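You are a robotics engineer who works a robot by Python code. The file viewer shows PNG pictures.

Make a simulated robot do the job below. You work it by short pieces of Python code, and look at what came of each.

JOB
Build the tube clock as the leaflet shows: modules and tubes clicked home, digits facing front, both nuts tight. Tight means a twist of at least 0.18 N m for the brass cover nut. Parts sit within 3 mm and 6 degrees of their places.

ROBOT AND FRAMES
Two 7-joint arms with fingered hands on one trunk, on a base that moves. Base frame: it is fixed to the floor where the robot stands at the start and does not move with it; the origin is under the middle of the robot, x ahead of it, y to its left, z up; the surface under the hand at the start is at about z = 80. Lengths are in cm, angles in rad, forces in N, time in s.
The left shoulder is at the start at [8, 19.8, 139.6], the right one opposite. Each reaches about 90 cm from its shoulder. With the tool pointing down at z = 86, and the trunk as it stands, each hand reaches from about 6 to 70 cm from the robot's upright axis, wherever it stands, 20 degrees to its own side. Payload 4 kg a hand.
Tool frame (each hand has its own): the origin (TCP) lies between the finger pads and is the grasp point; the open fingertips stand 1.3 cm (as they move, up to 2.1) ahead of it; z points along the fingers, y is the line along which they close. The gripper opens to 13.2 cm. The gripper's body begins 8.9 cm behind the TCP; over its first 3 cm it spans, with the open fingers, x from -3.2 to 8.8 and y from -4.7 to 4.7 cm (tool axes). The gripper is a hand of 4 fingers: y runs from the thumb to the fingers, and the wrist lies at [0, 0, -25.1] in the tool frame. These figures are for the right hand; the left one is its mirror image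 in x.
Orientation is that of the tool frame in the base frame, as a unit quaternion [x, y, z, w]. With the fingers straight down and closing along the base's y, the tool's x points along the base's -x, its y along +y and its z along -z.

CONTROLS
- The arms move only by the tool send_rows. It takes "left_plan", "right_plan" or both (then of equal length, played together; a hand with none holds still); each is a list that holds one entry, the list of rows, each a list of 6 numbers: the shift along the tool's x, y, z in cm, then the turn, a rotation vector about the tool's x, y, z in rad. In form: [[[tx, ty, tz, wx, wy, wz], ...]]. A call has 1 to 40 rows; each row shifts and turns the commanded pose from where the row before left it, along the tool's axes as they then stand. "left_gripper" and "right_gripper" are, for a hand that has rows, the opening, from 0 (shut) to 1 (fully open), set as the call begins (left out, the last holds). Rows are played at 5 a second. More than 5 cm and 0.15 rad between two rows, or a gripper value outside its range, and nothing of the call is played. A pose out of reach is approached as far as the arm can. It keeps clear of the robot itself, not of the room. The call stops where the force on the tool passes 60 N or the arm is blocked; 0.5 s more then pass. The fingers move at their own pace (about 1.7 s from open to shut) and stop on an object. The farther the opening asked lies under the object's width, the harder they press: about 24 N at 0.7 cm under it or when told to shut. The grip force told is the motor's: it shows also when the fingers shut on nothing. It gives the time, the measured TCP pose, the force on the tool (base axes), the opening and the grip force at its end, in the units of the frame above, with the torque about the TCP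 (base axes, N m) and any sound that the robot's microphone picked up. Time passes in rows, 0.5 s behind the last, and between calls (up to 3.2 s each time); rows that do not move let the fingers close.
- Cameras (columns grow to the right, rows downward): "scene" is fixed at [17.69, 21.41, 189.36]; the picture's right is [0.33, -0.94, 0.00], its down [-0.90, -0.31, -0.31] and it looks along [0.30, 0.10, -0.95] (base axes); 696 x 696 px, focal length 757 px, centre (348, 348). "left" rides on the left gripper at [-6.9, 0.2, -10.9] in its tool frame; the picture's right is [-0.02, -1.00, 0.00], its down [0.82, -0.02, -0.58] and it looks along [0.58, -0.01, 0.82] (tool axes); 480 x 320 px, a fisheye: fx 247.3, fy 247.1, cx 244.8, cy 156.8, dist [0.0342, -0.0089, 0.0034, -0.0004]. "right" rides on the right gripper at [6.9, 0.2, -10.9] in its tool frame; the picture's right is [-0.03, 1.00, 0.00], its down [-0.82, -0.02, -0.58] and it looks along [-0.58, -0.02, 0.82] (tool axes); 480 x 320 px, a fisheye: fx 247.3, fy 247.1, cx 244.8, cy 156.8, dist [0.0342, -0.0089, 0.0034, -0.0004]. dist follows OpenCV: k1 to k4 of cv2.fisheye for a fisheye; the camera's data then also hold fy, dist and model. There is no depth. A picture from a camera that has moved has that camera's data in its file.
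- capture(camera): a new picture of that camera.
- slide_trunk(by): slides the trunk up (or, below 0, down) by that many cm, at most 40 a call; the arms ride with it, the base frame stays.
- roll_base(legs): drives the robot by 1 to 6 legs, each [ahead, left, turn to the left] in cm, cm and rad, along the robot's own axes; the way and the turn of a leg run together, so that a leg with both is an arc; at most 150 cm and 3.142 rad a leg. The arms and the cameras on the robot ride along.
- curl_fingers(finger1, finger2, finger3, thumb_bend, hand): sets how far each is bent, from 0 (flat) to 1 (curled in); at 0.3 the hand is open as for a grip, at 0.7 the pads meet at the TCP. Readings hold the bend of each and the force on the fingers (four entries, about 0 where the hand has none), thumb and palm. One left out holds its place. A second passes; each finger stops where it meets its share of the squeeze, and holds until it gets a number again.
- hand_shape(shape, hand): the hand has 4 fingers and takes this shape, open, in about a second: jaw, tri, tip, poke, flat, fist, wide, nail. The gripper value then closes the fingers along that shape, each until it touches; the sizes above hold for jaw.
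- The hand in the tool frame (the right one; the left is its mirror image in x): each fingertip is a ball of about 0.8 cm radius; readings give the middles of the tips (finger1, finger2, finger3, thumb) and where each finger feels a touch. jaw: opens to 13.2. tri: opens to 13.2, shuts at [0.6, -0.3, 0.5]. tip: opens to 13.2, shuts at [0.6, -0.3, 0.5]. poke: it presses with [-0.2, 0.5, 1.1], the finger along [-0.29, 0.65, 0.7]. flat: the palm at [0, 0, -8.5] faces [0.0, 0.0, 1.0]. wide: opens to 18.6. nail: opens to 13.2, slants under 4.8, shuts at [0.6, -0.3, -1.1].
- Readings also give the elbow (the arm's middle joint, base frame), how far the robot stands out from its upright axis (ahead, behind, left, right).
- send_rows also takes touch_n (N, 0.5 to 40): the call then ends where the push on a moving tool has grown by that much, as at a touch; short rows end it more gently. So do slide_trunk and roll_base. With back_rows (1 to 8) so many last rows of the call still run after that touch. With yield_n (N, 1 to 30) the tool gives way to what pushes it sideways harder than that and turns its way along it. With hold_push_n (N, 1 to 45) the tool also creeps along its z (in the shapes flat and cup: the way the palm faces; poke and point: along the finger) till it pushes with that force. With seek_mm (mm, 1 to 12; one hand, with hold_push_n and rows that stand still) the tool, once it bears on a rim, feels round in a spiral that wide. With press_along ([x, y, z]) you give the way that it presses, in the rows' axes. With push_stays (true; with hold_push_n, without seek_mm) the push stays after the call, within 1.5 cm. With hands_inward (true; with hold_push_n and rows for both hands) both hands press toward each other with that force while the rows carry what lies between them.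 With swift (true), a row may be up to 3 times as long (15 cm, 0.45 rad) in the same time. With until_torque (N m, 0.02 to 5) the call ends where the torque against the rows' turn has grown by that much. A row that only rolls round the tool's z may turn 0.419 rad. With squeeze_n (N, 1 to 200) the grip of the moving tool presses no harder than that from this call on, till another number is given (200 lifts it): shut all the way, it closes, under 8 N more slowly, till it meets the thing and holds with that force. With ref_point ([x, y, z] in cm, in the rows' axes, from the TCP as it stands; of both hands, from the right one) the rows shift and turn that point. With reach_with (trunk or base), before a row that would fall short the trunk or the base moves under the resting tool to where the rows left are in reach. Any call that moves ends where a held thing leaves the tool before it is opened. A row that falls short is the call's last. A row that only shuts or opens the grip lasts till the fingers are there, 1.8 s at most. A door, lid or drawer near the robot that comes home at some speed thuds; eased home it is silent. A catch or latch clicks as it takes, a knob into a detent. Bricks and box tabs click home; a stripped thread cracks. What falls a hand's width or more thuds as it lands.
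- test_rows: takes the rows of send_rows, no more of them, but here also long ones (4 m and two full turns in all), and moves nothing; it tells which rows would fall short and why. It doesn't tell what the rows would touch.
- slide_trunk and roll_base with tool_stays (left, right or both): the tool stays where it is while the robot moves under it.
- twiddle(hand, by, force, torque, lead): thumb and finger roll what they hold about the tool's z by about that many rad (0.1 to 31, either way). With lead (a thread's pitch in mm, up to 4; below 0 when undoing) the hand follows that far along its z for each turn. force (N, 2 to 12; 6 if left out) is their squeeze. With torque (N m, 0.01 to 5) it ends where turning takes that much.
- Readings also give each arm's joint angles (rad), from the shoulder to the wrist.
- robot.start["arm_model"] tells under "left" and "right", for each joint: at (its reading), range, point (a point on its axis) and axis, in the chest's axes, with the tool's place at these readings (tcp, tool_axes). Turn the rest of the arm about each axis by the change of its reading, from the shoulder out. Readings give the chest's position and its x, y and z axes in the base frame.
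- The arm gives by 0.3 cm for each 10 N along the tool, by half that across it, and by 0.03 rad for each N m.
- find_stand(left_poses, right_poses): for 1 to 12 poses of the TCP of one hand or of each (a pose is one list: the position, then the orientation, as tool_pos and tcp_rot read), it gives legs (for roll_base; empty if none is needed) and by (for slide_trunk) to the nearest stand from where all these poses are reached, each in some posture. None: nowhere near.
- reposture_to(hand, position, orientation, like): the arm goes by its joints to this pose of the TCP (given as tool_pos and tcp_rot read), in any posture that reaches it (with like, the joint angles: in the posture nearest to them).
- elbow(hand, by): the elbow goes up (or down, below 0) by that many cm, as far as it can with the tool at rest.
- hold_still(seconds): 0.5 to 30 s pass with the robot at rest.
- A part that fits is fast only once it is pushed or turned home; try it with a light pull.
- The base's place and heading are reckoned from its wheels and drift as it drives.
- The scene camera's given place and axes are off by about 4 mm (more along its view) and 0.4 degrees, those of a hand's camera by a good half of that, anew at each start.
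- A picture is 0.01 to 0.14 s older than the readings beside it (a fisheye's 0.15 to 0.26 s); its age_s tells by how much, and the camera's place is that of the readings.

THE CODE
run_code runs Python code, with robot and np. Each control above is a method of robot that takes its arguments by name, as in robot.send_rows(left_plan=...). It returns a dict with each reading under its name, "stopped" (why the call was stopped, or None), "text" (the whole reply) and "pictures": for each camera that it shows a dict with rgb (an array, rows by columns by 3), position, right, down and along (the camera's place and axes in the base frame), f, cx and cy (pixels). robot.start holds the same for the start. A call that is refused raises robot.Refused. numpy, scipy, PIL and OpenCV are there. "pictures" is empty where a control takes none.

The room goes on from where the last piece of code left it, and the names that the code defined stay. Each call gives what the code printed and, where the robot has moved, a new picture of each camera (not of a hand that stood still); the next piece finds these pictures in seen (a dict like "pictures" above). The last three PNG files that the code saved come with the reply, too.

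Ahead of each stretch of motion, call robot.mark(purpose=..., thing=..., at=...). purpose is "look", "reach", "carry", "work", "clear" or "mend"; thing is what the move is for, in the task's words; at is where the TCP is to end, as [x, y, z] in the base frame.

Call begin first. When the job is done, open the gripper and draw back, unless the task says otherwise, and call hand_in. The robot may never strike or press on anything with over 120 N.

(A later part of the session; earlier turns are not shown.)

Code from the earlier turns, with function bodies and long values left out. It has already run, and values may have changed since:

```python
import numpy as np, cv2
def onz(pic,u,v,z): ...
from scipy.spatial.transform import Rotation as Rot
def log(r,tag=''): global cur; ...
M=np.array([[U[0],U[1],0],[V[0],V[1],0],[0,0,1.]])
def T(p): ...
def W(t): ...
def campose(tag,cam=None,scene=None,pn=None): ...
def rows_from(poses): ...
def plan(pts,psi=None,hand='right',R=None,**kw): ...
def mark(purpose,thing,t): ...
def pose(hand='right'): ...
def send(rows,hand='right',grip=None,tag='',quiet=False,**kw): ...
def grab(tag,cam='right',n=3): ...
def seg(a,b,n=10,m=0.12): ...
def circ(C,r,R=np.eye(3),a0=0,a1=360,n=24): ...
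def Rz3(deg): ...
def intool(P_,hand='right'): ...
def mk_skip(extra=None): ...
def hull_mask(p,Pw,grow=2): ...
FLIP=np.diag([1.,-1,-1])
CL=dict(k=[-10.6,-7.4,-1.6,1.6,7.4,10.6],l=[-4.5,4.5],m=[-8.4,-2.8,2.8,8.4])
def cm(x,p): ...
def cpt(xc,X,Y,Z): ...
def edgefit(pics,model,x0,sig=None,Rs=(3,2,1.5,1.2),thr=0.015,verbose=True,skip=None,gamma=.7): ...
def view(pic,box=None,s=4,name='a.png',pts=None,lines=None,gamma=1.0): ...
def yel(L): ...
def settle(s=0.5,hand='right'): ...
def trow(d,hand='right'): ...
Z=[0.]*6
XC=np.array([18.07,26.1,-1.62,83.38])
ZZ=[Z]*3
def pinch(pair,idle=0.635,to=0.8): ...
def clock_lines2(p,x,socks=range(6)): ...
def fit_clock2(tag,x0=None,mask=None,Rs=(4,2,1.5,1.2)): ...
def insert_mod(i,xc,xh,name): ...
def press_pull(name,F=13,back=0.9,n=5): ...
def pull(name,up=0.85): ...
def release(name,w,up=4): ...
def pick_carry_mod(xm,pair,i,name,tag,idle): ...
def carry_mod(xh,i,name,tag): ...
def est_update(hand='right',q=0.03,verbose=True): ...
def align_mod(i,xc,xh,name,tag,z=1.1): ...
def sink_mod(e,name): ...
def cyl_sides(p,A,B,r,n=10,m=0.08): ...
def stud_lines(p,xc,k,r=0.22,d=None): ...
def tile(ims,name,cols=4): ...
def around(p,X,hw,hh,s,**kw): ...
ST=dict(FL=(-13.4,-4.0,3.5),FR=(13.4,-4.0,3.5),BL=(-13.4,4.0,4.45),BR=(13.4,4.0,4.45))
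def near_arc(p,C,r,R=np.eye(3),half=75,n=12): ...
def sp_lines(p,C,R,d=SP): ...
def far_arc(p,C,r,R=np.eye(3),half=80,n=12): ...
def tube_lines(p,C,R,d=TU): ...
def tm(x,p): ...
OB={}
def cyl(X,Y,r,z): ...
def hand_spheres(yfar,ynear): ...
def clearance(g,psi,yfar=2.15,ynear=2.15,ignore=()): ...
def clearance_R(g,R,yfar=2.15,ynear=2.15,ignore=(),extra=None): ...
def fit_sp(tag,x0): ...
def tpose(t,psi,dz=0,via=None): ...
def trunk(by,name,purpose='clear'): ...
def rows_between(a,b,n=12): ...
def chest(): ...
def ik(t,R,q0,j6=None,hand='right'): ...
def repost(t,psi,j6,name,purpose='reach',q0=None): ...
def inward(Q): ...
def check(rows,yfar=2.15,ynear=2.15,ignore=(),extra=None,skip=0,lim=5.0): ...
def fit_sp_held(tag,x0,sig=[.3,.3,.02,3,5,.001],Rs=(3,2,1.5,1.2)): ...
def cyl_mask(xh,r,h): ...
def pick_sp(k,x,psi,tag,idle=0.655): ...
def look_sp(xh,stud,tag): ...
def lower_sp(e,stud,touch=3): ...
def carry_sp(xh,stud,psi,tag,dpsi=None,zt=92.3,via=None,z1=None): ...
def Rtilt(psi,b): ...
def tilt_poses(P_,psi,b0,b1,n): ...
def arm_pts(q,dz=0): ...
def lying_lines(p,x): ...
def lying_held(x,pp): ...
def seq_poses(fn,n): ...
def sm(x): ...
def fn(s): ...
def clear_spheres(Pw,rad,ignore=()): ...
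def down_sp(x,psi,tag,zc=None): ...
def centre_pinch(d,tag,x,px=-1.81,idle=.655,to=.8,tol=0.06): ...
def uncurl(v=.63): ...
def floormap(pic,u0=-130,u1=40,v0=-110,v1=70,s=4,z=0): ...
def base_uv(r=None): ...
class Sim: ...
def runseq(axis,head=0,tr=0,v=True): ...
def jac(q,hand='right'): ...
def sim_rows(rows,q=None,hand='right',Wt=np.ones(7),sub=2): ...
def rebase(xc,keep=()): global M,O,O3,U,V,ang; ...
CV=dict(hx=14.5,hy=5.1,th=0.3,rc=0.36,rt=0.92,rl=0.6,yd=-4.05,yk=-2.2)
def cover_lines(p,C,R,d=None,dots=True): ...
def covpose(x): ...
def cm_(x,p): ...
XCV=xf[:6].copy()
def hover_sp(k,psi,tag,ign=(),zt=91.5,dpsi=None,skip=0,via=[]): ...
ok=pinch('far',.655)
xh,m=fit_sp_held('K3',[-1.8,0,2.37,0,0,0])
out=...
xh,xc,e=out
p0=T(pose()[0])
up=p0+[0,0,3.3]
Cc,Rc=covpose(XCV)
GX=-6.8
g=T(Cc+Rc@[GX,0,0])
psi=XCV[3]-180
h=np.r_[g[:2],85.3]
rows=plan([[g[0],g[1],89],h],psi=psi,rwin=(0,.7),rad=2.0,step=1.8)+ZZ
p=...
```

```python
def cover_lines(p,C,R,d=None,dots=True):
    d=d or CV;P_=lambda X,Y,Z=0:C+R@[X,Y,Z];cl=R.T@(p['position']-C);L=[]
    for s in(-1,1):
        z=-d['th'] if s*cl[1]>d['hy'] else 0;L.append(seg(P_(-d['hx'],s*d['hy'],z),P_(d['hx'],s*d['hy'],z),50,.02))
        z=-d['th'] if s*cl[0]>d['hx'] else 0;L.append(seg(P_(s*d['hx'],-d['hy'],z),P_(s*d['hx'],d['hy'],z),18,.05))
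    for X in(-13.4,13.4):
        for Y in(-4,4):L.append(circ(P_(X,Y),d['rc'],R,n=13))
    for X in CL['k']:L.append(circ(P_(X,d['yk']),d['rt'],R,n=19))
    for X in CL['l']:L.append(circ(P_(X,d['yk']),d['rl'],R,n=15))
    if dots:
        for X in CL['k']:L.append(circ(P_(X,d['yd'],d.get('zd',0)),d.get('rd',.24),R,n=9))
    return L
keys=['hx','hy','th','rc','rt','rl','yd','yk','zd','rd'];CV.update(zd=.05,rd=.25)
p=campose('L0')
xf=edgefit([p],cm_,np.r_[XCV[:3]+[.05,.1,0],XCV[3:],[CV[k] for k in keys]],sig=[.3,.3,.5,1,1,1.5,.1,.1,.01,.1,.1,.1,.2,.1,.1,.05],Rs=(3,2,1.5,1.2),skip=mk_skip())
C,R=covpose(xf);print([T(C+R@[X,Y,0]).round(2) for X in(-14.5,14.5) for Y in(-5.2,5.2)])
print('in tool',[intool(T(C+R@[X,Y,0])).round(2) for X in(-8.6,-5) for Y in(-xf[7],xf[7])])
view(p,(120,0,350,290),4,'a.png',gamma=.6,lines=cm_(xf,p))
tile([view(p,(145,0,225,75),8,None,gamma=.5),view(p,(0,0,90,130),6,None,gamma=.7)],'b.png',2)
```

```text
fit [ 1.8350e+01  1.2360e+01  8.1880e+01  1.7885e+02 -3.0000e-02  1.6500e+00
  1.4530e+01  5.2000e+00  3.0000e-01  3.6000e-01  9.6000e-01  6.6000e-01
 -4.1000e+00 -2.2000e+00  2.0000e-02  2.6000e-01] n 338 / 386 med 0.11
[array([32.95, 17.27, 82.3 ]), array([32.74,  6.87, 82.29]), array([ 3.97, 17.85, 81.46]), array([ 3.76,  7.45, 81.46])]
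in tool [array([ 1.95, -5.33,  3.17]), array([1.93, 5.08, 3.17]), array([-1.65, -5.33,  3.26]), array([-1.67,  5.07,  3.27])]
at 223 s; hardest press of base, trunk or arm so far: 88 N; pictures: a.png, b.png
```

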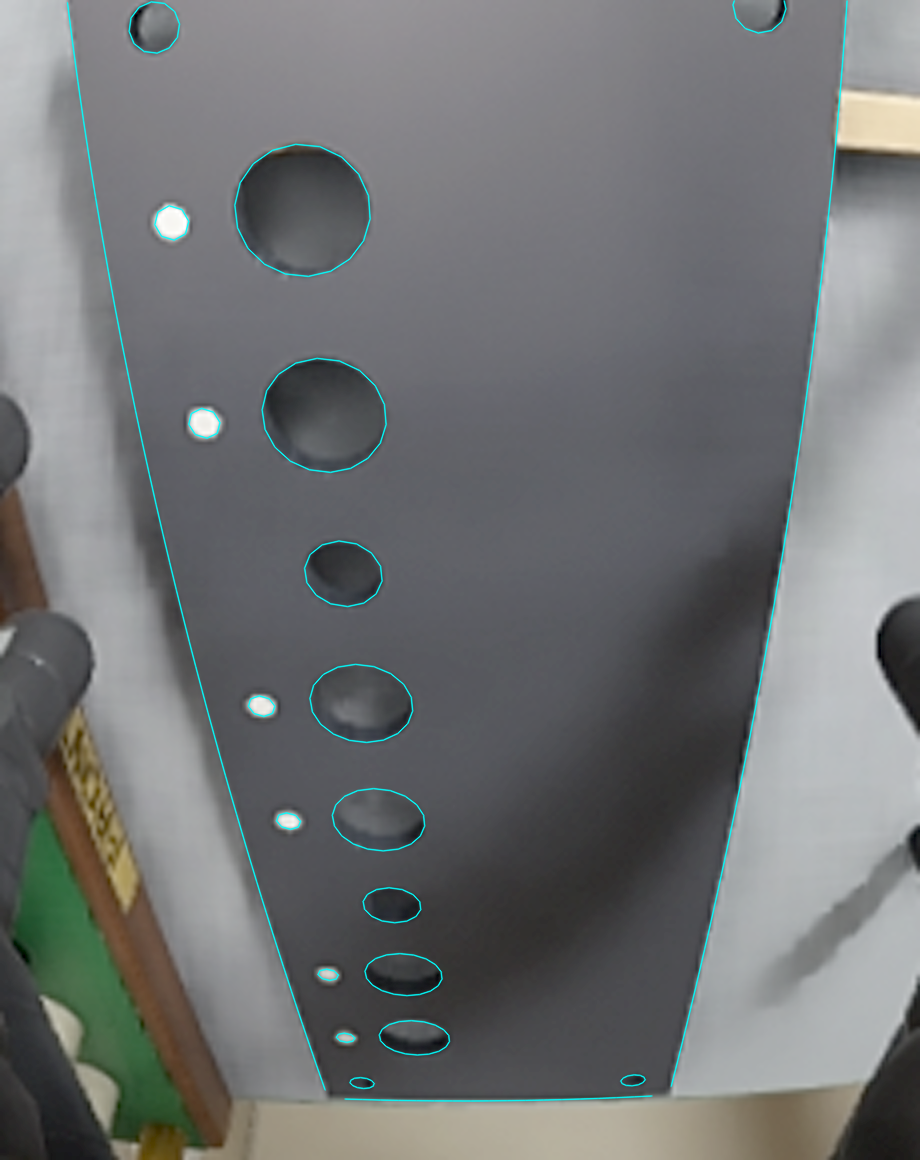

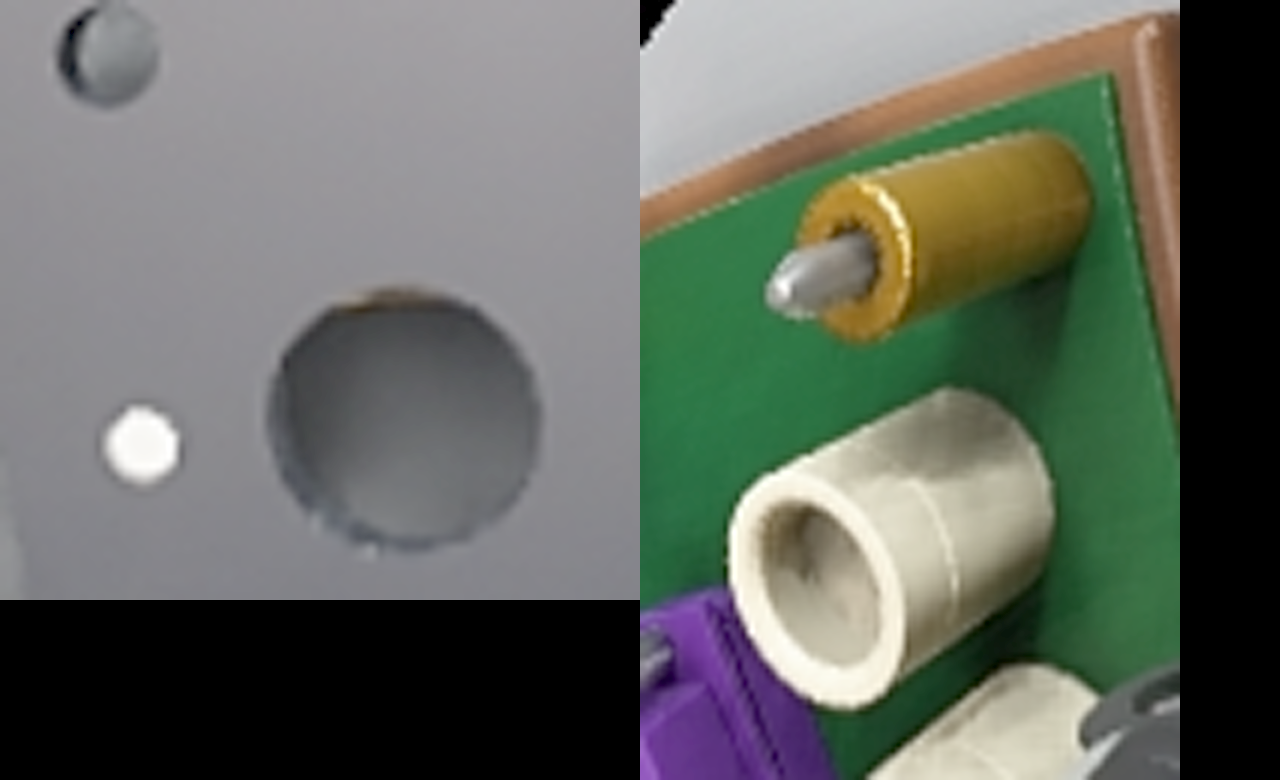

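```python
CV.update(dict(zip(keys,map(float,xf[6:]))));XCV=xf[:6].copy()
Cc,Rc=covpose(XCV);GX=-7.7;g=T(Cc+Rc@[GX,0,0]);psi=XCV[3]-180;g[2]=82.42;print(g)
mark('reach','cover',g)
r=log(robot.hand_shape(shape='jaw',hand='right'))
rows=plan([g+[0,0,2.0],g],psi=psi,rwin=(0,.5),rad=.8,step=0.7)+ZZ
r=send(rows,grip=11.4/13.2,touch_n=4);print(r['right_fingertips'])
def fit_cov(tag,x0,sig=[.3,.3,.5,1,1,1.5],Rs=(3,2,1.5,1.2)):
    p=campose(tag);return edgefit([p],lambda x,pp:cover_lines(pp,*covpose(x)),x0,sig=sig,Rs=Rs,skip=mk_skip())
grab('L1');p=campose('L1');x1=fit_cov('L1',XCV);C,R=covpose(x1)
print('in tool',[intool(T(C+R@[X,Y,0])).round(2) for X in(GX-1.8,GX+1.8) for Y in(-5.2,5.2)])
view(p,None,2.5,'a.png',gamma=.6,lines=cover_lines(p,C,R))
```

```text
[26.05021809 12.20738917 82.42      ]
t=225.8 uvz=[26.21 12.28 82.58] psi=-0.9 tilt=[0.35 0.11] F=[ 0.8  0.2 -0.7] Tq=[-0.    0.02  0.04] w=11.38 g=0.1 ff=[0.0, 0.0, 0.0, 0.0, 0.0, 0.0] stop=None
   q [0.419, -0.101, 0.567, 1.295, 2.367, 2.19, -1.169] elbow [ 13.4 -16.  105.7] chest z 135.76
   >> right joints allow a turn about the tool's z of: [4.189, -1.92] | hardest press of base, trunk or arm so far: 88 N | stops so far: 2
   meas-cmd [0.16 0.08 0.16] [ 0.11 -0.35  0.23]
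[[1.78, 6.49, 0.47], [-1.84, 6.49, 0.46], [-1.85, -6.54, 0.54], [1.79, -6.54, 0.47]]
fit [ 1.8310e+01  1.2300e+01  8.1870e+01  1.7876e+02 -1.1000e-01  1.6900e+00] n 269 / 386 med 0.11
in tool [array([ 1.74, -5.1 ,  0.29]), array([1.71, 5.3 , 0.31]), array([-1.86, -5.11,  0.39]), array([-1.89,  5.29,  0.41])]
at 226 s; hardest press of base, trunk or arm so far: 88 N; pictures: scene, right, a.png
```

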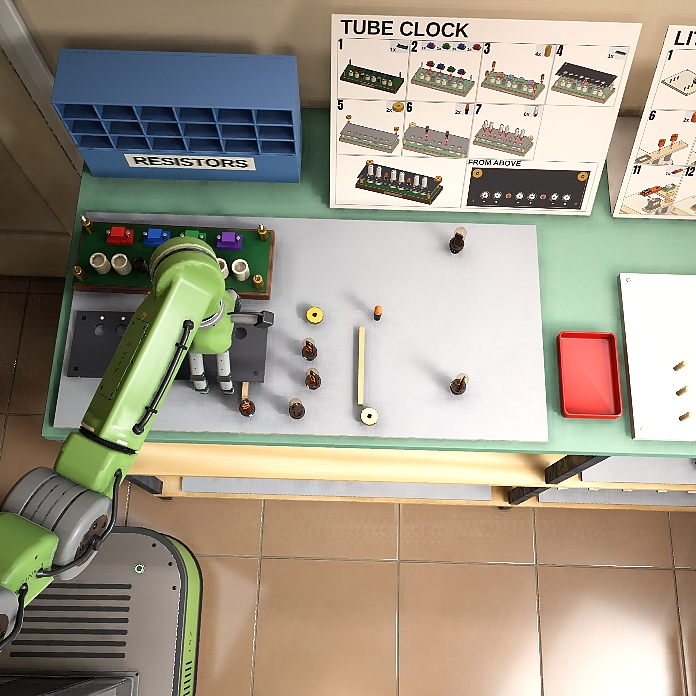

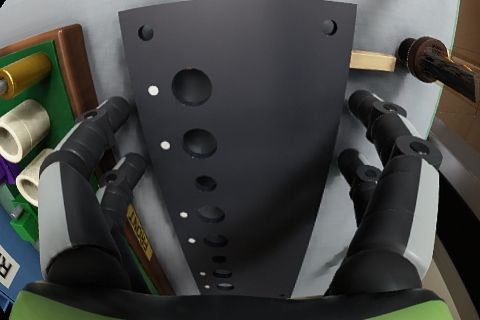

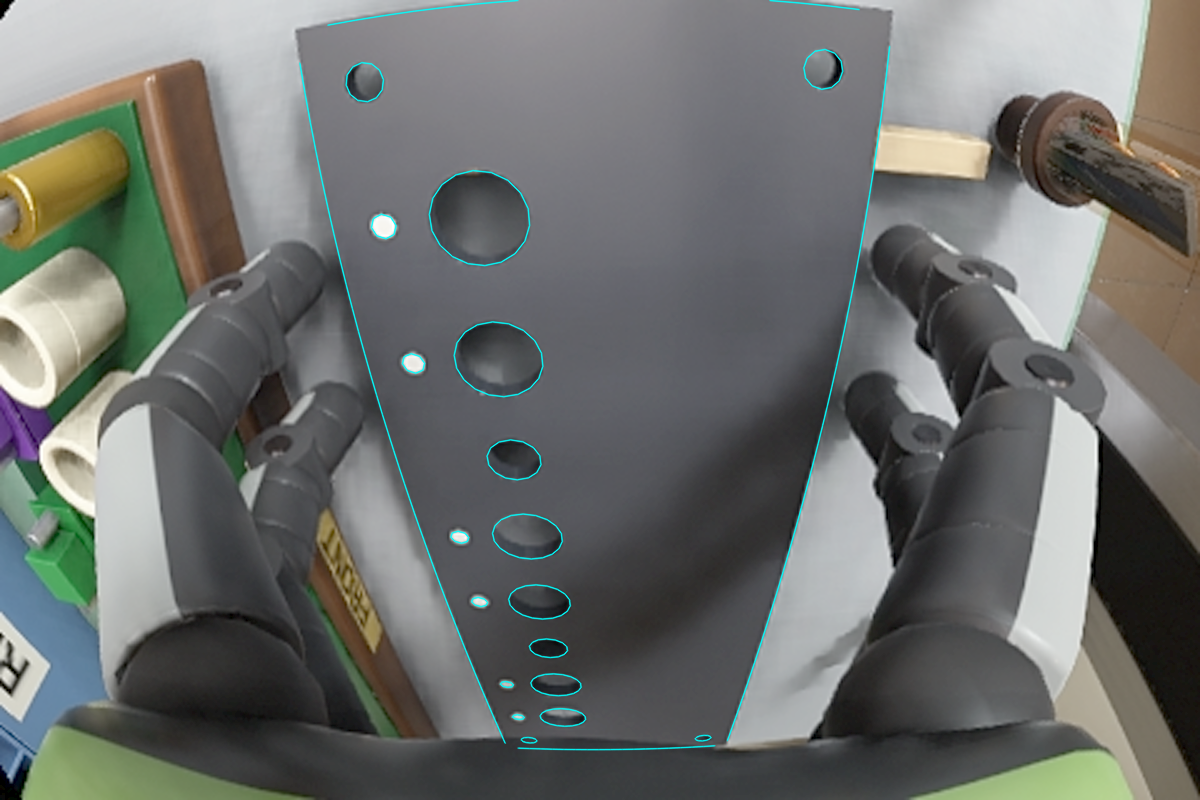

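```python
mark('reach','cover',T(pose()[0])-[0,0,.1])
send([[0,0.1,0.1,0,0,0]],quiet=True)
r=send([Z],grip=9.5/13.2);print(r['right_fingertips'],r['right_touch'])
def covheld(p,x): return p['tool_pos']+p['tool_R']@np.array(x[:3]),p['tool_R']@FLIP@Rz3(x[3])@Rot.from_rotvec(np.radians([x[4],x[5],0])).as_matrix()
def fit_cov_held(tag,x0,Rs=(3,2,1.5,1.2)):
    p=campose(tag,pn=np.zeros(6));return edgefit([p],lambda x,pp:cover_lines(pp,*covheld(pp,x)),x0,sig=[.3,.3,.5,1,1,2],Rs=Rs,skip=mk_skip())
print(FLIP)
grab('L2');p=campose('L2');xh=fit_cov_held('L2',[-7.8,0,.47,179.8,0,1.6]);C,R=covheld(p,xh)
print('in tool',[intool(T(C+R@[X,Y,0])).round(2) for X in(GX-1.8,GX+1.8) for Y in(-5.2,5.2)])
view(p,None,2.5,'a.png',gamma=.6,lines=cover_lines(p,C,R))
```

```text
t=227.9 uvz=[26.03 12.05 82.31] psi=-1.1 tilt=[0.35 0.11] F=[-0.3 -1.   0. ] Tq=[-0.05 -0.02 -0.03] w=9.86 g=15.6 ff=[17.3, 17.3, 18.1, 0.1, 16.3, 0.0] stop=None
   q [0.419, -0.106, 0.567, 1.3, 2.367, 2.19, -1.168] elbow [ 13.6 -16.1 105.5] chest z 135.76
   >> right joints allow a turn about the tool's z of: [4.189, -1.92] | hardest press of base, trunk or arm so far: 88 N | stops so far: 2
   meas-cmd [-0.03 -0.06 -0.03] [ 0.04 -0.22 -0.01]
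[[1.78, 5.58, 0.6], [-1.8, 5.55, 0.62], [-1.8, -5.81, 0.46], [1.84, -5.85, 0.59]] [[1.86, 5.12, 0.59], [-1.77, 5.11, 0.62], [-1.8, -5.28, 0.46], [1.8, -5.26, 0.35]]
[[ 1.  0.  0.]
 [ 0. -1.  0.]
 [ 0.  0. -1.]]
fit [-7.6900e+00 -9.0000e-02  4.8000e-01  1.7995e+02  1.0000e-01  1.5500e+00] n 250 / 386 med 0.11
in tool [array([ 1.82, -5.28,  0.23]), array([1.81, 5.12, 0.21]), array([-1.78, -5.28,  0.33]), array([-1.79,  5.12,  0.31])]
at 228 s; hardest press of base, trunk or arm so far: 88 N; pictures: scene, right, a.png
```

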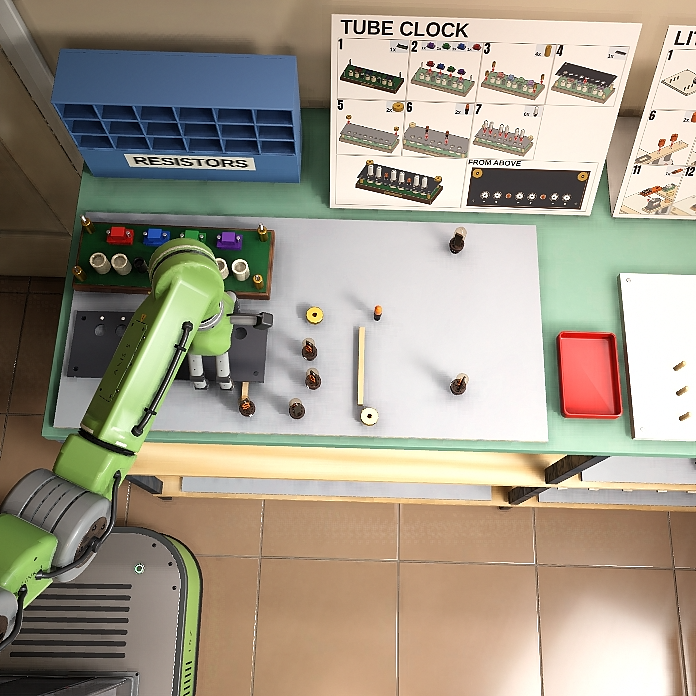

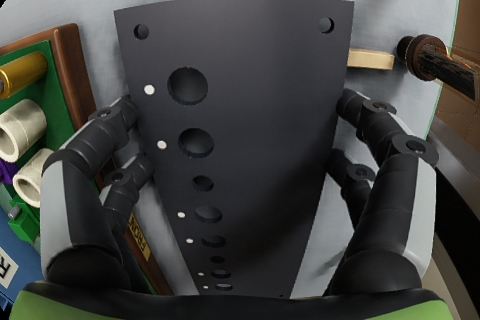

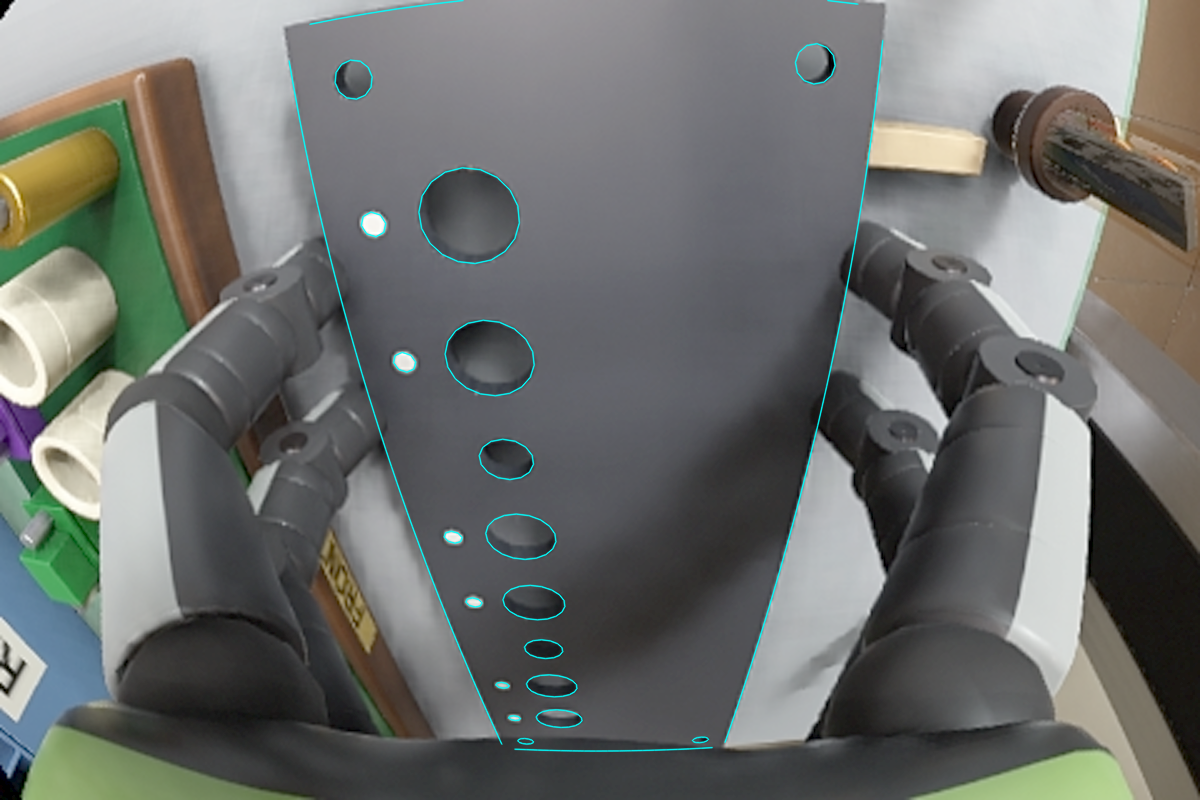

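```python
p0=T(pose()[0]);mark('carry','cover',p0+[0,0,2.0])
r=send([trow([0,0,d]) for d in(.3,.5,.6,.6)]+ZZ);print(r['right_fingertips'],r.get('right_mean force'))
grab('L3');p=campose('L3');xh=fit_cov_held('L3',xh);C,R=covheld(p,xh)
print('in tool',[intool(T(C+R@[X,Y,0])).round(2) for X in(GX-1.8,GX+1.8) for Y in(-5.2,5.2)]);print([T(C+R@[X,Y,0]).round(2) for X in(-14.5,14.5) for Y in(-5.2,5.2)])
ps=campose('K0s')
for q in[(94,178),(299,183)]:print('organizer foot',T(onz(ps,*q,80.7)).round(1))
```

```text
t=229.5 uvz=[26.16 12.04 84.29] psi=-1.1 tilt=[ 0.16 -0.03] F=[-0.2  1.2 -1.5] Tq=[-0.   -0.15  0.01] w=9.93 g=13.6 ff=[11.7, 11.9, 12.6, 0.0, 10.8, 0.0] stop=None
   q [0.421, -0.129, 0.623, 1.314, 2.318, 2.271, -1.222] elbow [ 13.4 -16.1 105.8] chest z 135.76
   >> right joints allow a turn about the tool's z of: [4.189, -1.92] | hardest press of base, trunk or arm so far: 88 N | stops so far: 2
   meas-cmd [ 0.09 -0.07 -0.05] [-0.09 -0.03 -0.01]
[[1.78, 5.58, 0.6], [-1.8, 5.55, 0.62], [-1.8, -5.81, 0.46], [1.84, -5.85, 0.59]] [0.08, 0.08, -1.71]
fit [-7.6800e+00 -1.1000e-01  7.9000e-01  1.7998e+02 -4.0000e-02  3.7900e+00] n 249 / 386 med 0.11
in tool [array([ 1.8 , -5.31,  0.16]), array([1.8 , 5.09, 0.17]), array([-1.79, -5.31,  0.4 ]), array([-1.79,  5.09,  0.41])]
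[array([32.97, 17.27, 84.52]), array([32.78,  6.87, 84.5 ]), array([ 4.05, 17.83, 82.53]), array([ 3.85,  7.43, 82.52])]
organizer foot [ 3.2 40.9 80.7]
organizer foot [36.6 40.8 80.7]
at 230 s; hardest press of base, trunk or arm so far: 88 N; pictures: scene, right
```

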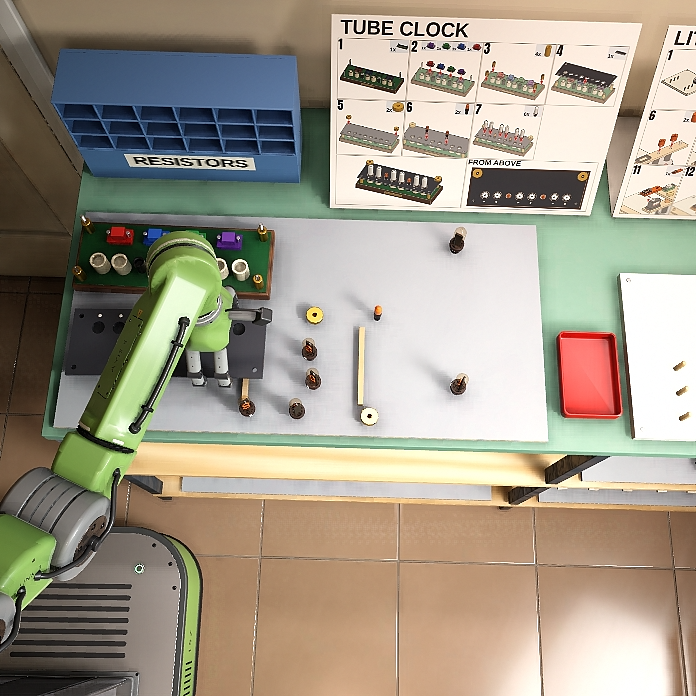

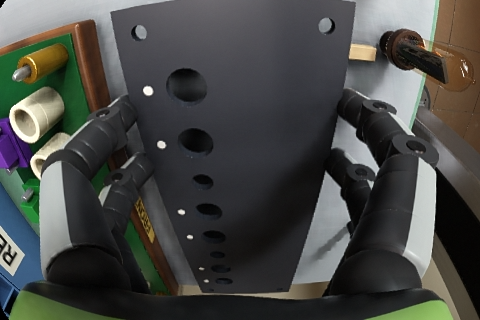

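```python
r=settle(1.0);print(r['right_fingertips'])
grab('L4');xh=fit_cov_held('L4',xh)
```

```text
t=230.5 uvz=[26.16 12.04 84.28] psi=-1.1 tilt=[ 0.16 -0.03] F=[-0.4 -0.1 -0.9] Tq=[ 0.02 -0.09 -0.03] w=9.93 g=13.9 ff=[11.7, 11.8, 12.7, 0.0, 10.8, 0.0] stop=None
   q [0.421, -0.129, 0.623, 1.314, 2.318, 2.271, -1.222] elbow [ 13.4 -16.1 105.8] chest z 135.76
   >> hardest press of base, trunk or arm so far: 88 N | stops so far: 2
   meas-cmd [ 0.07 -0.06 -0.05] [-0.08 -0.03 -0.01]
   meanF [ 0.2 -0.3 -1.3]
[[1.78, 5.58, 0.6], [-1.8, 5.55, 0.62], [-1.8, -5.81, 0.46], [1.84, -5.85, 0.59]]
fit [-7.6800e+00 -1.1000e-01  7.9000e-01  1.7998e+02 -6.0000e-02  3.7800e+00] n 245 / 386 med 0.11
at 231 s; hardest press of base, trunk or arm so far: 88 N; pictures: scene
```

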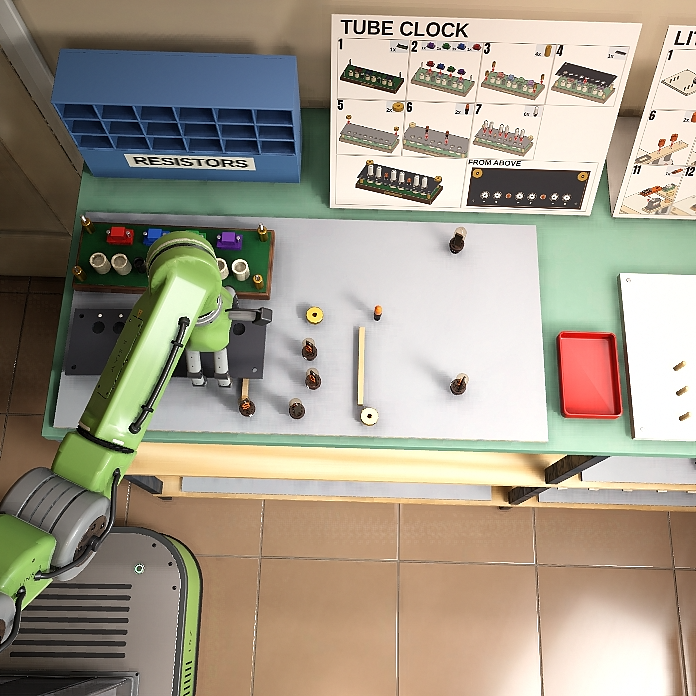

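```python
def tool_for_cover(x,xh):
    C,R=covpose(x);Rh=FLIP@Rz3(xh[3])@Rot.from_rotvec(np.radians([xh[4],xh[5],0])).as_matrix();Rt=R@Rh.T
    return C-Rt@np.array(xh[:3]),Rt
def cov_x(C,R):
    Rt=M@R;yaw=np.degrees(np.arctan2(Rt[1,0],Rt[0,0]));rv=np.degrees(Rot.from_matrix(Rz3(yaw).T@Rt).as_rotvec());return np.r_[T(C),yaw,rv[:2]]
p_,R_=pose();x0=cov_x(*covheld(dict(tool_pos=p_,tool_R=R_),xh));x0[3]%=360;print(x0)
x1=np.array([XC[0],XC[1],89.2,XC[2],0,0]);zt=90.2
def trap(n,a=.2):
    s=(np.arange(n)+.5)/n;v=np.minimum(1,np.minimum(s,1-s)/a);return np.cumsum(v)/v.sum()
X=[]
for f in trap(7,.4):X.append(np.r_[x0[:2],x0[2]+(zt-x0[2])*f,x0[3],x0[4:]*(1-f)])
fs=trap(30,.17)
for f in fs:
    cv=x0[1]+(x1[1]-x0[1])*(0.42*sm(f/.45)*(1)+0.58*sm((f-.55)/.45))
    X.append(np.r_[x0[0]+(x1[0]-x0[0])*f,cv,zt+(x1[2]-zt)*sm((f-.8)/.2),x0[3]+(x1[3]-x0[3])*f,0,0])
poses=[pose()]+[tool_for_cover(x,xh) for x in X];rows=rows_from(poses)+ZZ
print('max step',np.linalg.norm(np.array(rows)[:,:3],axis=1).max(),np.linalg.norm(np.array(rows)[:,3:],axis=1).max())
cs=np.array([[T(covpose(x)[0]+covpose(x)[1]@[a,b,-.3]) for a in(-14.5,14.5) for b in(-5.2,5.2)] for x in X]);print('v max',cs[...,1].max(),'z min in turn',cs[7:,:,2].min())
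if check(rows,5.8,5.8):
    mark('carry','cover',T(poses[-1][0]));r=send(rows);print(r['right_fingertips'])
    grab('L5');grab('L5s','scene',n=6);p=campose('L5');xh=fit_cov_held('L5',xh);C,R=covheld(p,xh);print(cov_x(C,R))
    view(p,None,2.5,'a.png',gamma=.6,lines=sum([stud_lines(p,XC,k,.28) for k in ST],[])+clock_lines2(p,XC))
    view(campose('L5s'),(50,180,310,320),5,'b.png',gamma=.7,lines=cover_lines(campose('L5s'),C,R))
```

```text
[ 1.84124277e+01  1.23488749e+01  8.35194165e+01  1.78906492e+02
 -1.16085258e-01  3.90724123e+00]
max step 1.9441652334778707 0.1265274527878903
v max 35.28428360253981 z min in turn 88.89999999999998
rows 40 clearance (1.6, 'base', 0) inward 0.9 1.7 j2 min -0.23 j6 max 2.72 j7 -1.46 2.25 | every row is in reach
t=238.6 uvz=[10.37 26.53 89.35] psi=178.6 tilt=[3.62 0.05] F=[-0.2  0.7 -1. ] Tq=[-0.    0.15  0.01] w=9.93 g=13.7 ff=[11.1, 11.9, 12.6, 0.0, 10.4, 0.1] stop=None
   q [-0.019, 0.546, -0.009, 1.347, 2.161, 2.405, 2.255] elbow [  9.6  -3.8 108.7] chest z 135.57
   >> right joints allow a turn about the tool's z of: [0.698, -5.411] | hardest press of base, trunk or arm so far: 88 N | stops so far: 2
   meas-cmd [ 0.    0.11 -0.14] [0.08 0.15 0.21]
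[[1.78, 5.58, 0.6], [-1.8, 5.55, 0.62], [-1.8, -5.81, 0.46], [1.84, -5.85, 0.59]]
fit [-7.6900e+00 -1.2000e-01  1.0300e+00  1.7996e+02 -1.0000e-02  5.2600e+00] n 277 / 386 med 0.18
[ 1.80972238e+01  2.61188584e+01  8.89345742e+01 -1.60191199e+00
  7.00113508e-02  1.51570844e+00]
at 239 s; hardest press of base, trunk or arm so far: 88 N; pictures: scene, right, a.png, b.png
```

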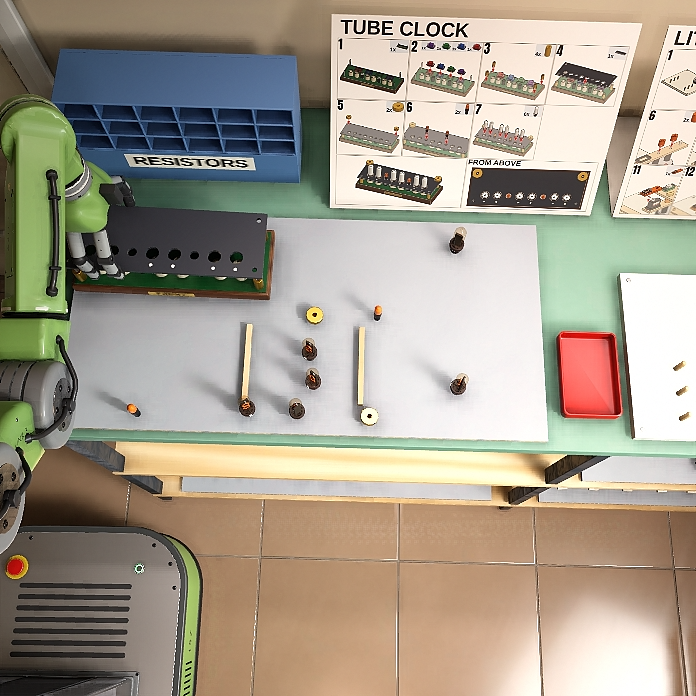

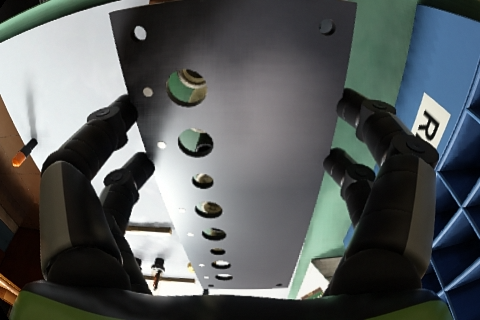

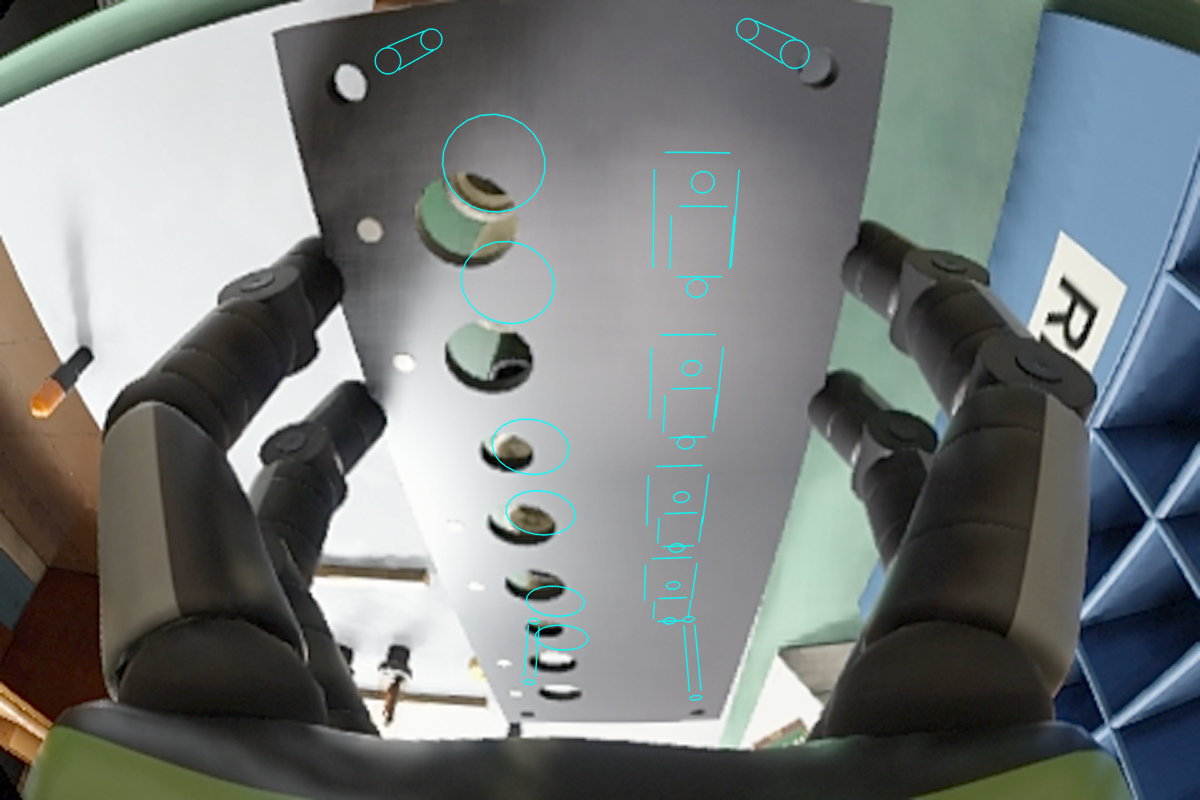

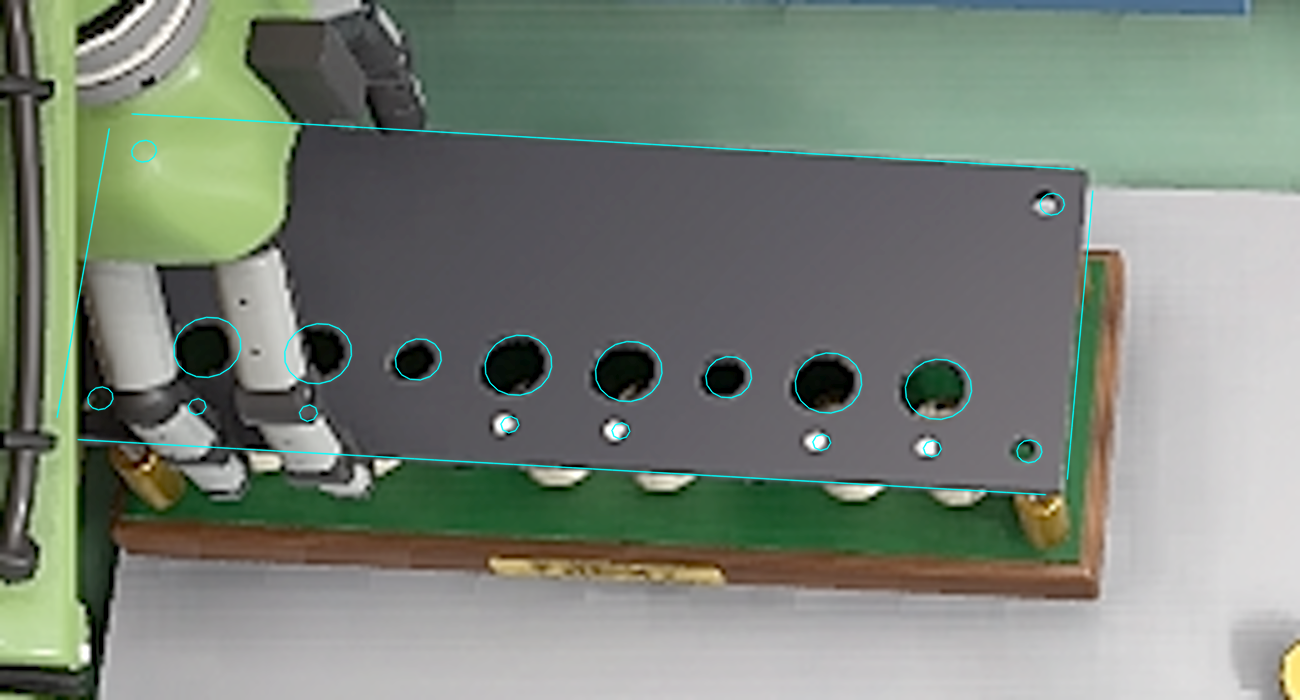

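```python
np.set_printoptions(suppress=True)
def clock_full(p,x):
    L=clock_lines2(p,x)
    for X in CL['k']:L.append(circ(W(cpt(x,X,-2.21,2.5)),0.85,n=24))
    for X in CL['l']:L.append(circ(W(cpt(x,X,-2.21,2.5)),0.85,n=24))
    return L
ps0=campose('K0s');XCS=edgefit([ps0],lambda x,pp:clock_lines2(pp,x),XC,sig=[.5,.5,1,.005],Rs=(2,1.5,1.2))
def hole_mask(xh):
    def f(p):
        C,R=covheld(p,xh);m=np.ones((320,480),bool)
        for X,r_ in [(X,CV['rt']) for X in CL['k']]+[(X,CV['rl']) for X in CL['l']]:
            m&=~(hull_mask(p,circ(C+R@[X,-2.2,0],r_-.08,R),0)&hull_mask(p,circ(C+R@[X,-2.2,-.3],r_-.08,R),0))
        return m
    return f
def scene_cov(tag,xc_):
    ps=campose(tag);hm=np.zeros((696,696),bool);hm[:,:128]=True
    sk=lambda p,Q:hm[np.clip(np.round(Q[:,1]).astype(int),0,695),np.clip(np.round(Q[:,0]).astype(int),0,695)]
    return edgefit([ps],lambda x,pp:cover_lines(pp,*covpose(x)),xc_,sig=[.5,.5,.001,1,.001,.001],Rs=(2,1.5,1.2),skip=sk)
def holes_err(x,xc):
    C,R=covpose(x);return {k:(T(C+R@[X,Y,-.3])-cpt(xc,X,Y,H)).round(2).tolist() for k,(X,Y,H) in ST.items()}
p=campose('L5');xcov=cov_x(*covheld(p,xh));xs=scene_cov('L5s',xcov)
print('scene',holes_err(xs,XCS))
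xc=edgefit([p],lambda x,pp:clock_full(pp,x),XC,sig=[.3,.3,.3,.08],Rs=(2.5,2,1.5,1.2),skip=mk_skip(hole_mask(xh)))
print('hand',holes_err(xcov,xc));print('nominal',holes_err(xcov,XC))
view(p,(150,50,260,290),5,'a.png',gamma=.6,lines=clock_full(p,xc))
ps=campose('L5s')
tile([view(ps0,(245,205,280,245),14,None,gamma=.7,lines=stud_lines(ps0,XCS,'BR',.28)),view(ps,(245,205,280,245),14,None,gamma=.7,lines=stud_lines(ps,XCS,'BR',.28)+yel(cover_lines(ps,*covpose(xs)))),view(p,(305,5,345,45),14,None,gamma=.5,lines=stud_lines(p,xc,'BL',.28))],'b.png',3)
```

```text
fit [18.06 25.99 -1.65 83.38] n 514 / 576 med 0.2
fit [17.91 26.11 88.93 -1.41  0.07  1.52] n 238 / 386 med 0.19
scene {'FL': [-0.14, 0.06, 2.1], 'FR': [-0.14, 0.17, 1.4], 'BL': [-0.17, 0.06, 1.16], 'BR': [-0.18, 0.17, 0.46]}
fit [18.08 26.16 -1.66 83.38] n 42 / 768 med 0.38
hand {'FL': [0.01, -0.06, 2.11], 'FR': [0.01, -0.03, 1.4], 'BL': [0.01, -0.06, 1.17], 'BR': [-0.0, -0.03, 0.46]}
nominal {'FL': [0.03, 0.01, 2.1], 'FR': [0.02, 0.02, 1.4], 'BL': [0.02, 0.01, 1.16], 'BR': [0.01, 0.02, 0.46]}
at 239 s; hardest press of base, trunk or arm so far: 88 N; pictures: a.png, b.png
```

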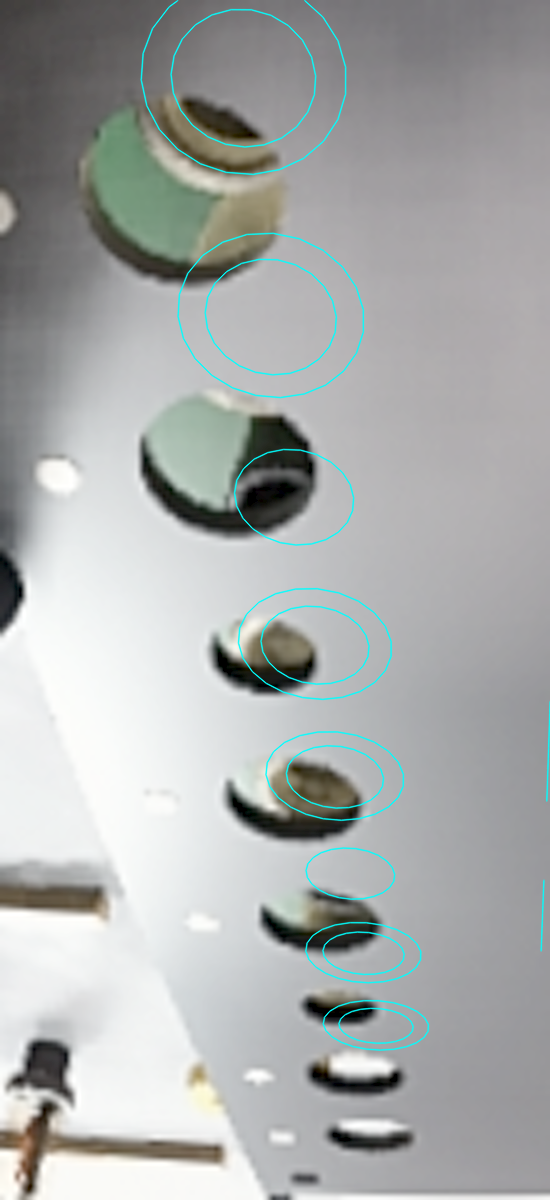

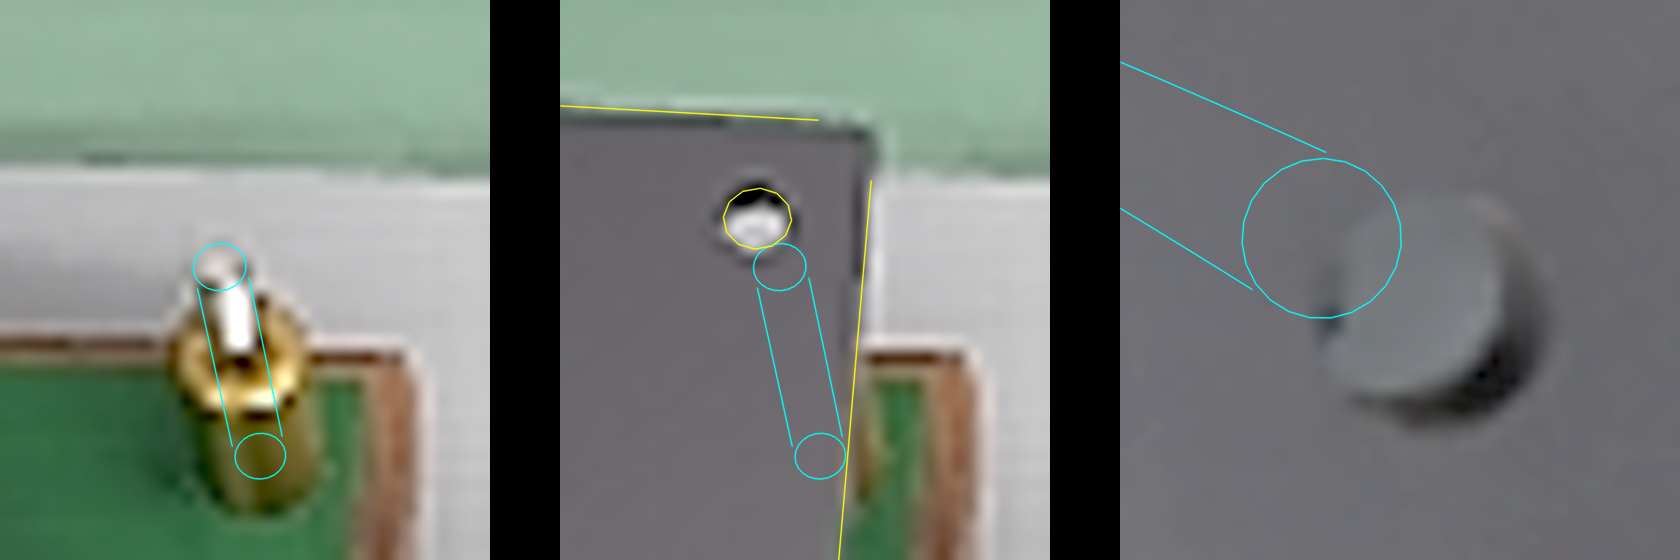

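```python
def clock_socks(p,x):
    L=[]
    for X in CL['k']:L+=[circ(W(cpt(x,X,-2.21,2.5)),1.21,n=72),circ(W(cpt(x,X,-2.21,2.5)),0.9,n=60)]
    return L
xc=edgefit([p],lambda x,pp:clock_socks(pp,x),XC+np.array([.27,0,0,0]),sig=[.3,.3,.3,.08],Rs=(1.5,1.2,1.2),skip=mk_skip(hole_mask(xh)))
print('hand',holes_err(xcov,xc))
view(p,(150,50,260,290),5,'a.png',gamma=.6,lines=clock_socks(p,xc))
for t in('K4','K5','L0','L1'):print(t,fit_clock2(t,XC+np.array([.2,0,0,0]),Rs=(2,1.5,1.2)))
```

```text
fit [18.4  25.97 -1.8  83.33] n 112 / 792 med 0.34
hand {'FL': [-0.29, 0.1, 2.16], 'FR': [-0.3, 0.2, 1.45], 'BL': [-0.32, 0.1, 1.22], 'BR': [-0.33, 0.2, 0.51]}
fit [18.29 26.12 -1.99 83.36] n 271 / 576 med 0.31
K4 [18.29419969 26.12152374 -1.9882603  83.35585716]
fit [17.83 26.3  -1.91 82.98] n 158 / 576 med 0.34
K5 [17.83437897 26.29594687 -1.90757491 82.98189784]
fit [18.26 26.18 -1.74 83.28] n 118 / 576 med 0.24
L0 [18.26382739 26.17977052 -1.7389238  83.27578062]
fit [18.26 25.97 -1.57 83.35] n 74 / 576 med 0.26
L1 [18.25936998 25.96775521 -1.57346384 83.34685558]
at 239 s; hardest press of base, trunk or arm so far: 88 N; pictures: a.png
```

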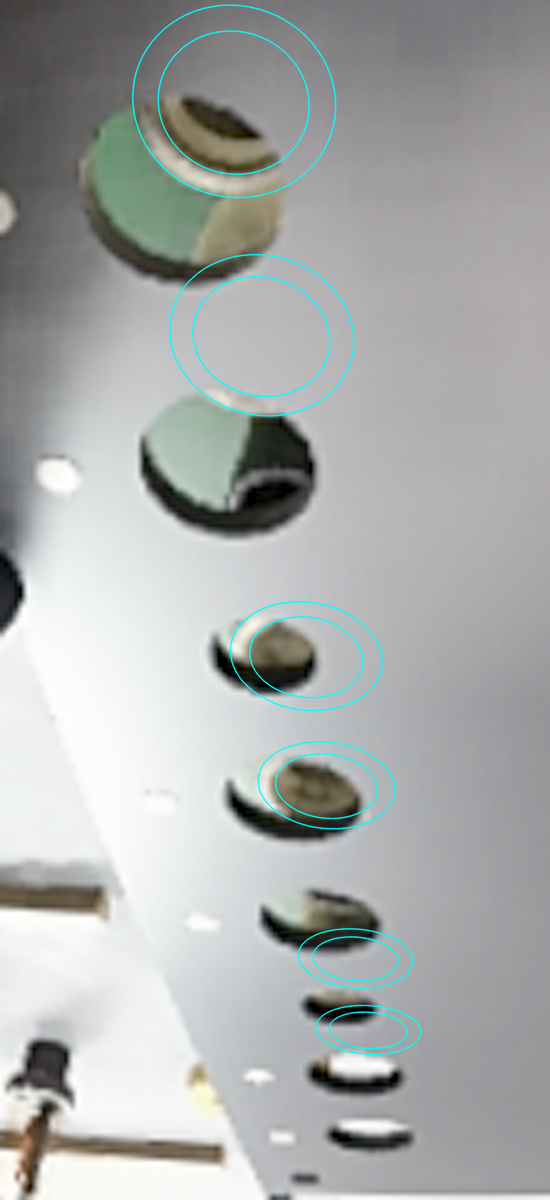

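```python
xt=xcov+np.array([.26,-.14,-.6,-.2,0,0]);xt[4:]=0
poses=[pose()]+[tool_for_cover(xcov+(xt-xcov)*np.array([f,f,f2,f,f,f]),xh) for f,f2 in((.35,.1),(.8,.5),(1,1))]
mark('carry','cover',T(poses[-1][0]));r=send(rows_from(poses)+ZZ)
def look_cov(tag,xh,xc):
    grab(tag);grab(tag+'s','scene',n=6);p=campose(tag);xh=fit_cov_held(tag,xh,Rs=(2,1.5,1.2));xcov=cov_x(*covheld(p,xh));print(xcov.round(2))
    xs=scene_cov(tag+'s',xcov+[-.2,0,0,0,0,0]);print('scene',holes_err(xs,XCS))
    xc=edgefit([p],lambda x,pp:clock_socks(pp,x),xc,sig=[.3,.3,.3,.08],Rs=(2,1.5,1.2,1.2),skip=mk_skip(hole_mask(xh)));print('hand',holes_err(xcov,xc))
    view(p,(150,50,260,290),4,'a.png',gamma=.6,lines=clock_socks(p,xc));ps=campose(tag+'s')
    tile([view(ps,(245,205,280,245),14,None,gamma=.7,lines=stud_lines(ps,XCS,'BR',.28)),view(p,(305,5,345,45),14,None,gamma=.5,lines=stud_lines(p,xc,'BL',.28)),view(p,(122,12,162,52),14,None,gamma=.5,lines=stud_lines(p,xc,'FL',.28))],'b.png',3)
    return xh,xcov,xc
xh,xcov,xc=look_cov('L6',xh,xc)
```

```text
t=239.9 uvz=[10.41 26.45 88.63] psi=178.1 tilt=[ 5.31 -0.18] F=[-0.5 -0.6 -2. ] Tq=[-0.    0.13 -0.01] w=9.93 g=14.0 ff=[11.1, 11.9, 12.6, 0.0, 10.5, 0.0] stop=None
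   q [-0.031, 0.548, -0.023, 1.333, 2.161, 2.365, 2.297] elbow [  9.3  -4.1 108.7] chest z 135.57
   >> right joints allow a turn about the tool's z of: [0.698, -5.411] | hardest press of base, trunk or arm so far: 88 N | stops so far: 2
   meas-cmd [-0.2   0.12 -0.03] [-0.01 -0.06 -0.12]
fit [ -7.69  -0.12   1.03 179.96   0.04   5.25] n 279 / 386 med 0.18
[18.32 26.   88.33 -1.82  0.04 -0.03]
fit [18.12 25.92 88.33 -1.94  0.04 -0.03] n 241 / 386 med 0.23
scene {'FL': [0.04, 0.0, 1.14], 'FR': [0.04, -0.13, 1.16], 'BL': [0.08, 0.0, 0.2], 'BR': [0.08, -0.13, 0.21]}
fit [18.46 25.93 -1.8  83.29] n 100 / 792 med 0.36
hand {'FL': [-0.13, 0.07, 1.23], 'FR': [-0.14, 0.06, 1.24], 'BL': [-0.13, 0.07, 0.29], 'BR': [-0.13, 0.06, 0.3]}
at 240 s; hardest press of base, trunk or arm so far: 88 N; pictures: scene, right, a.png, b.png
```

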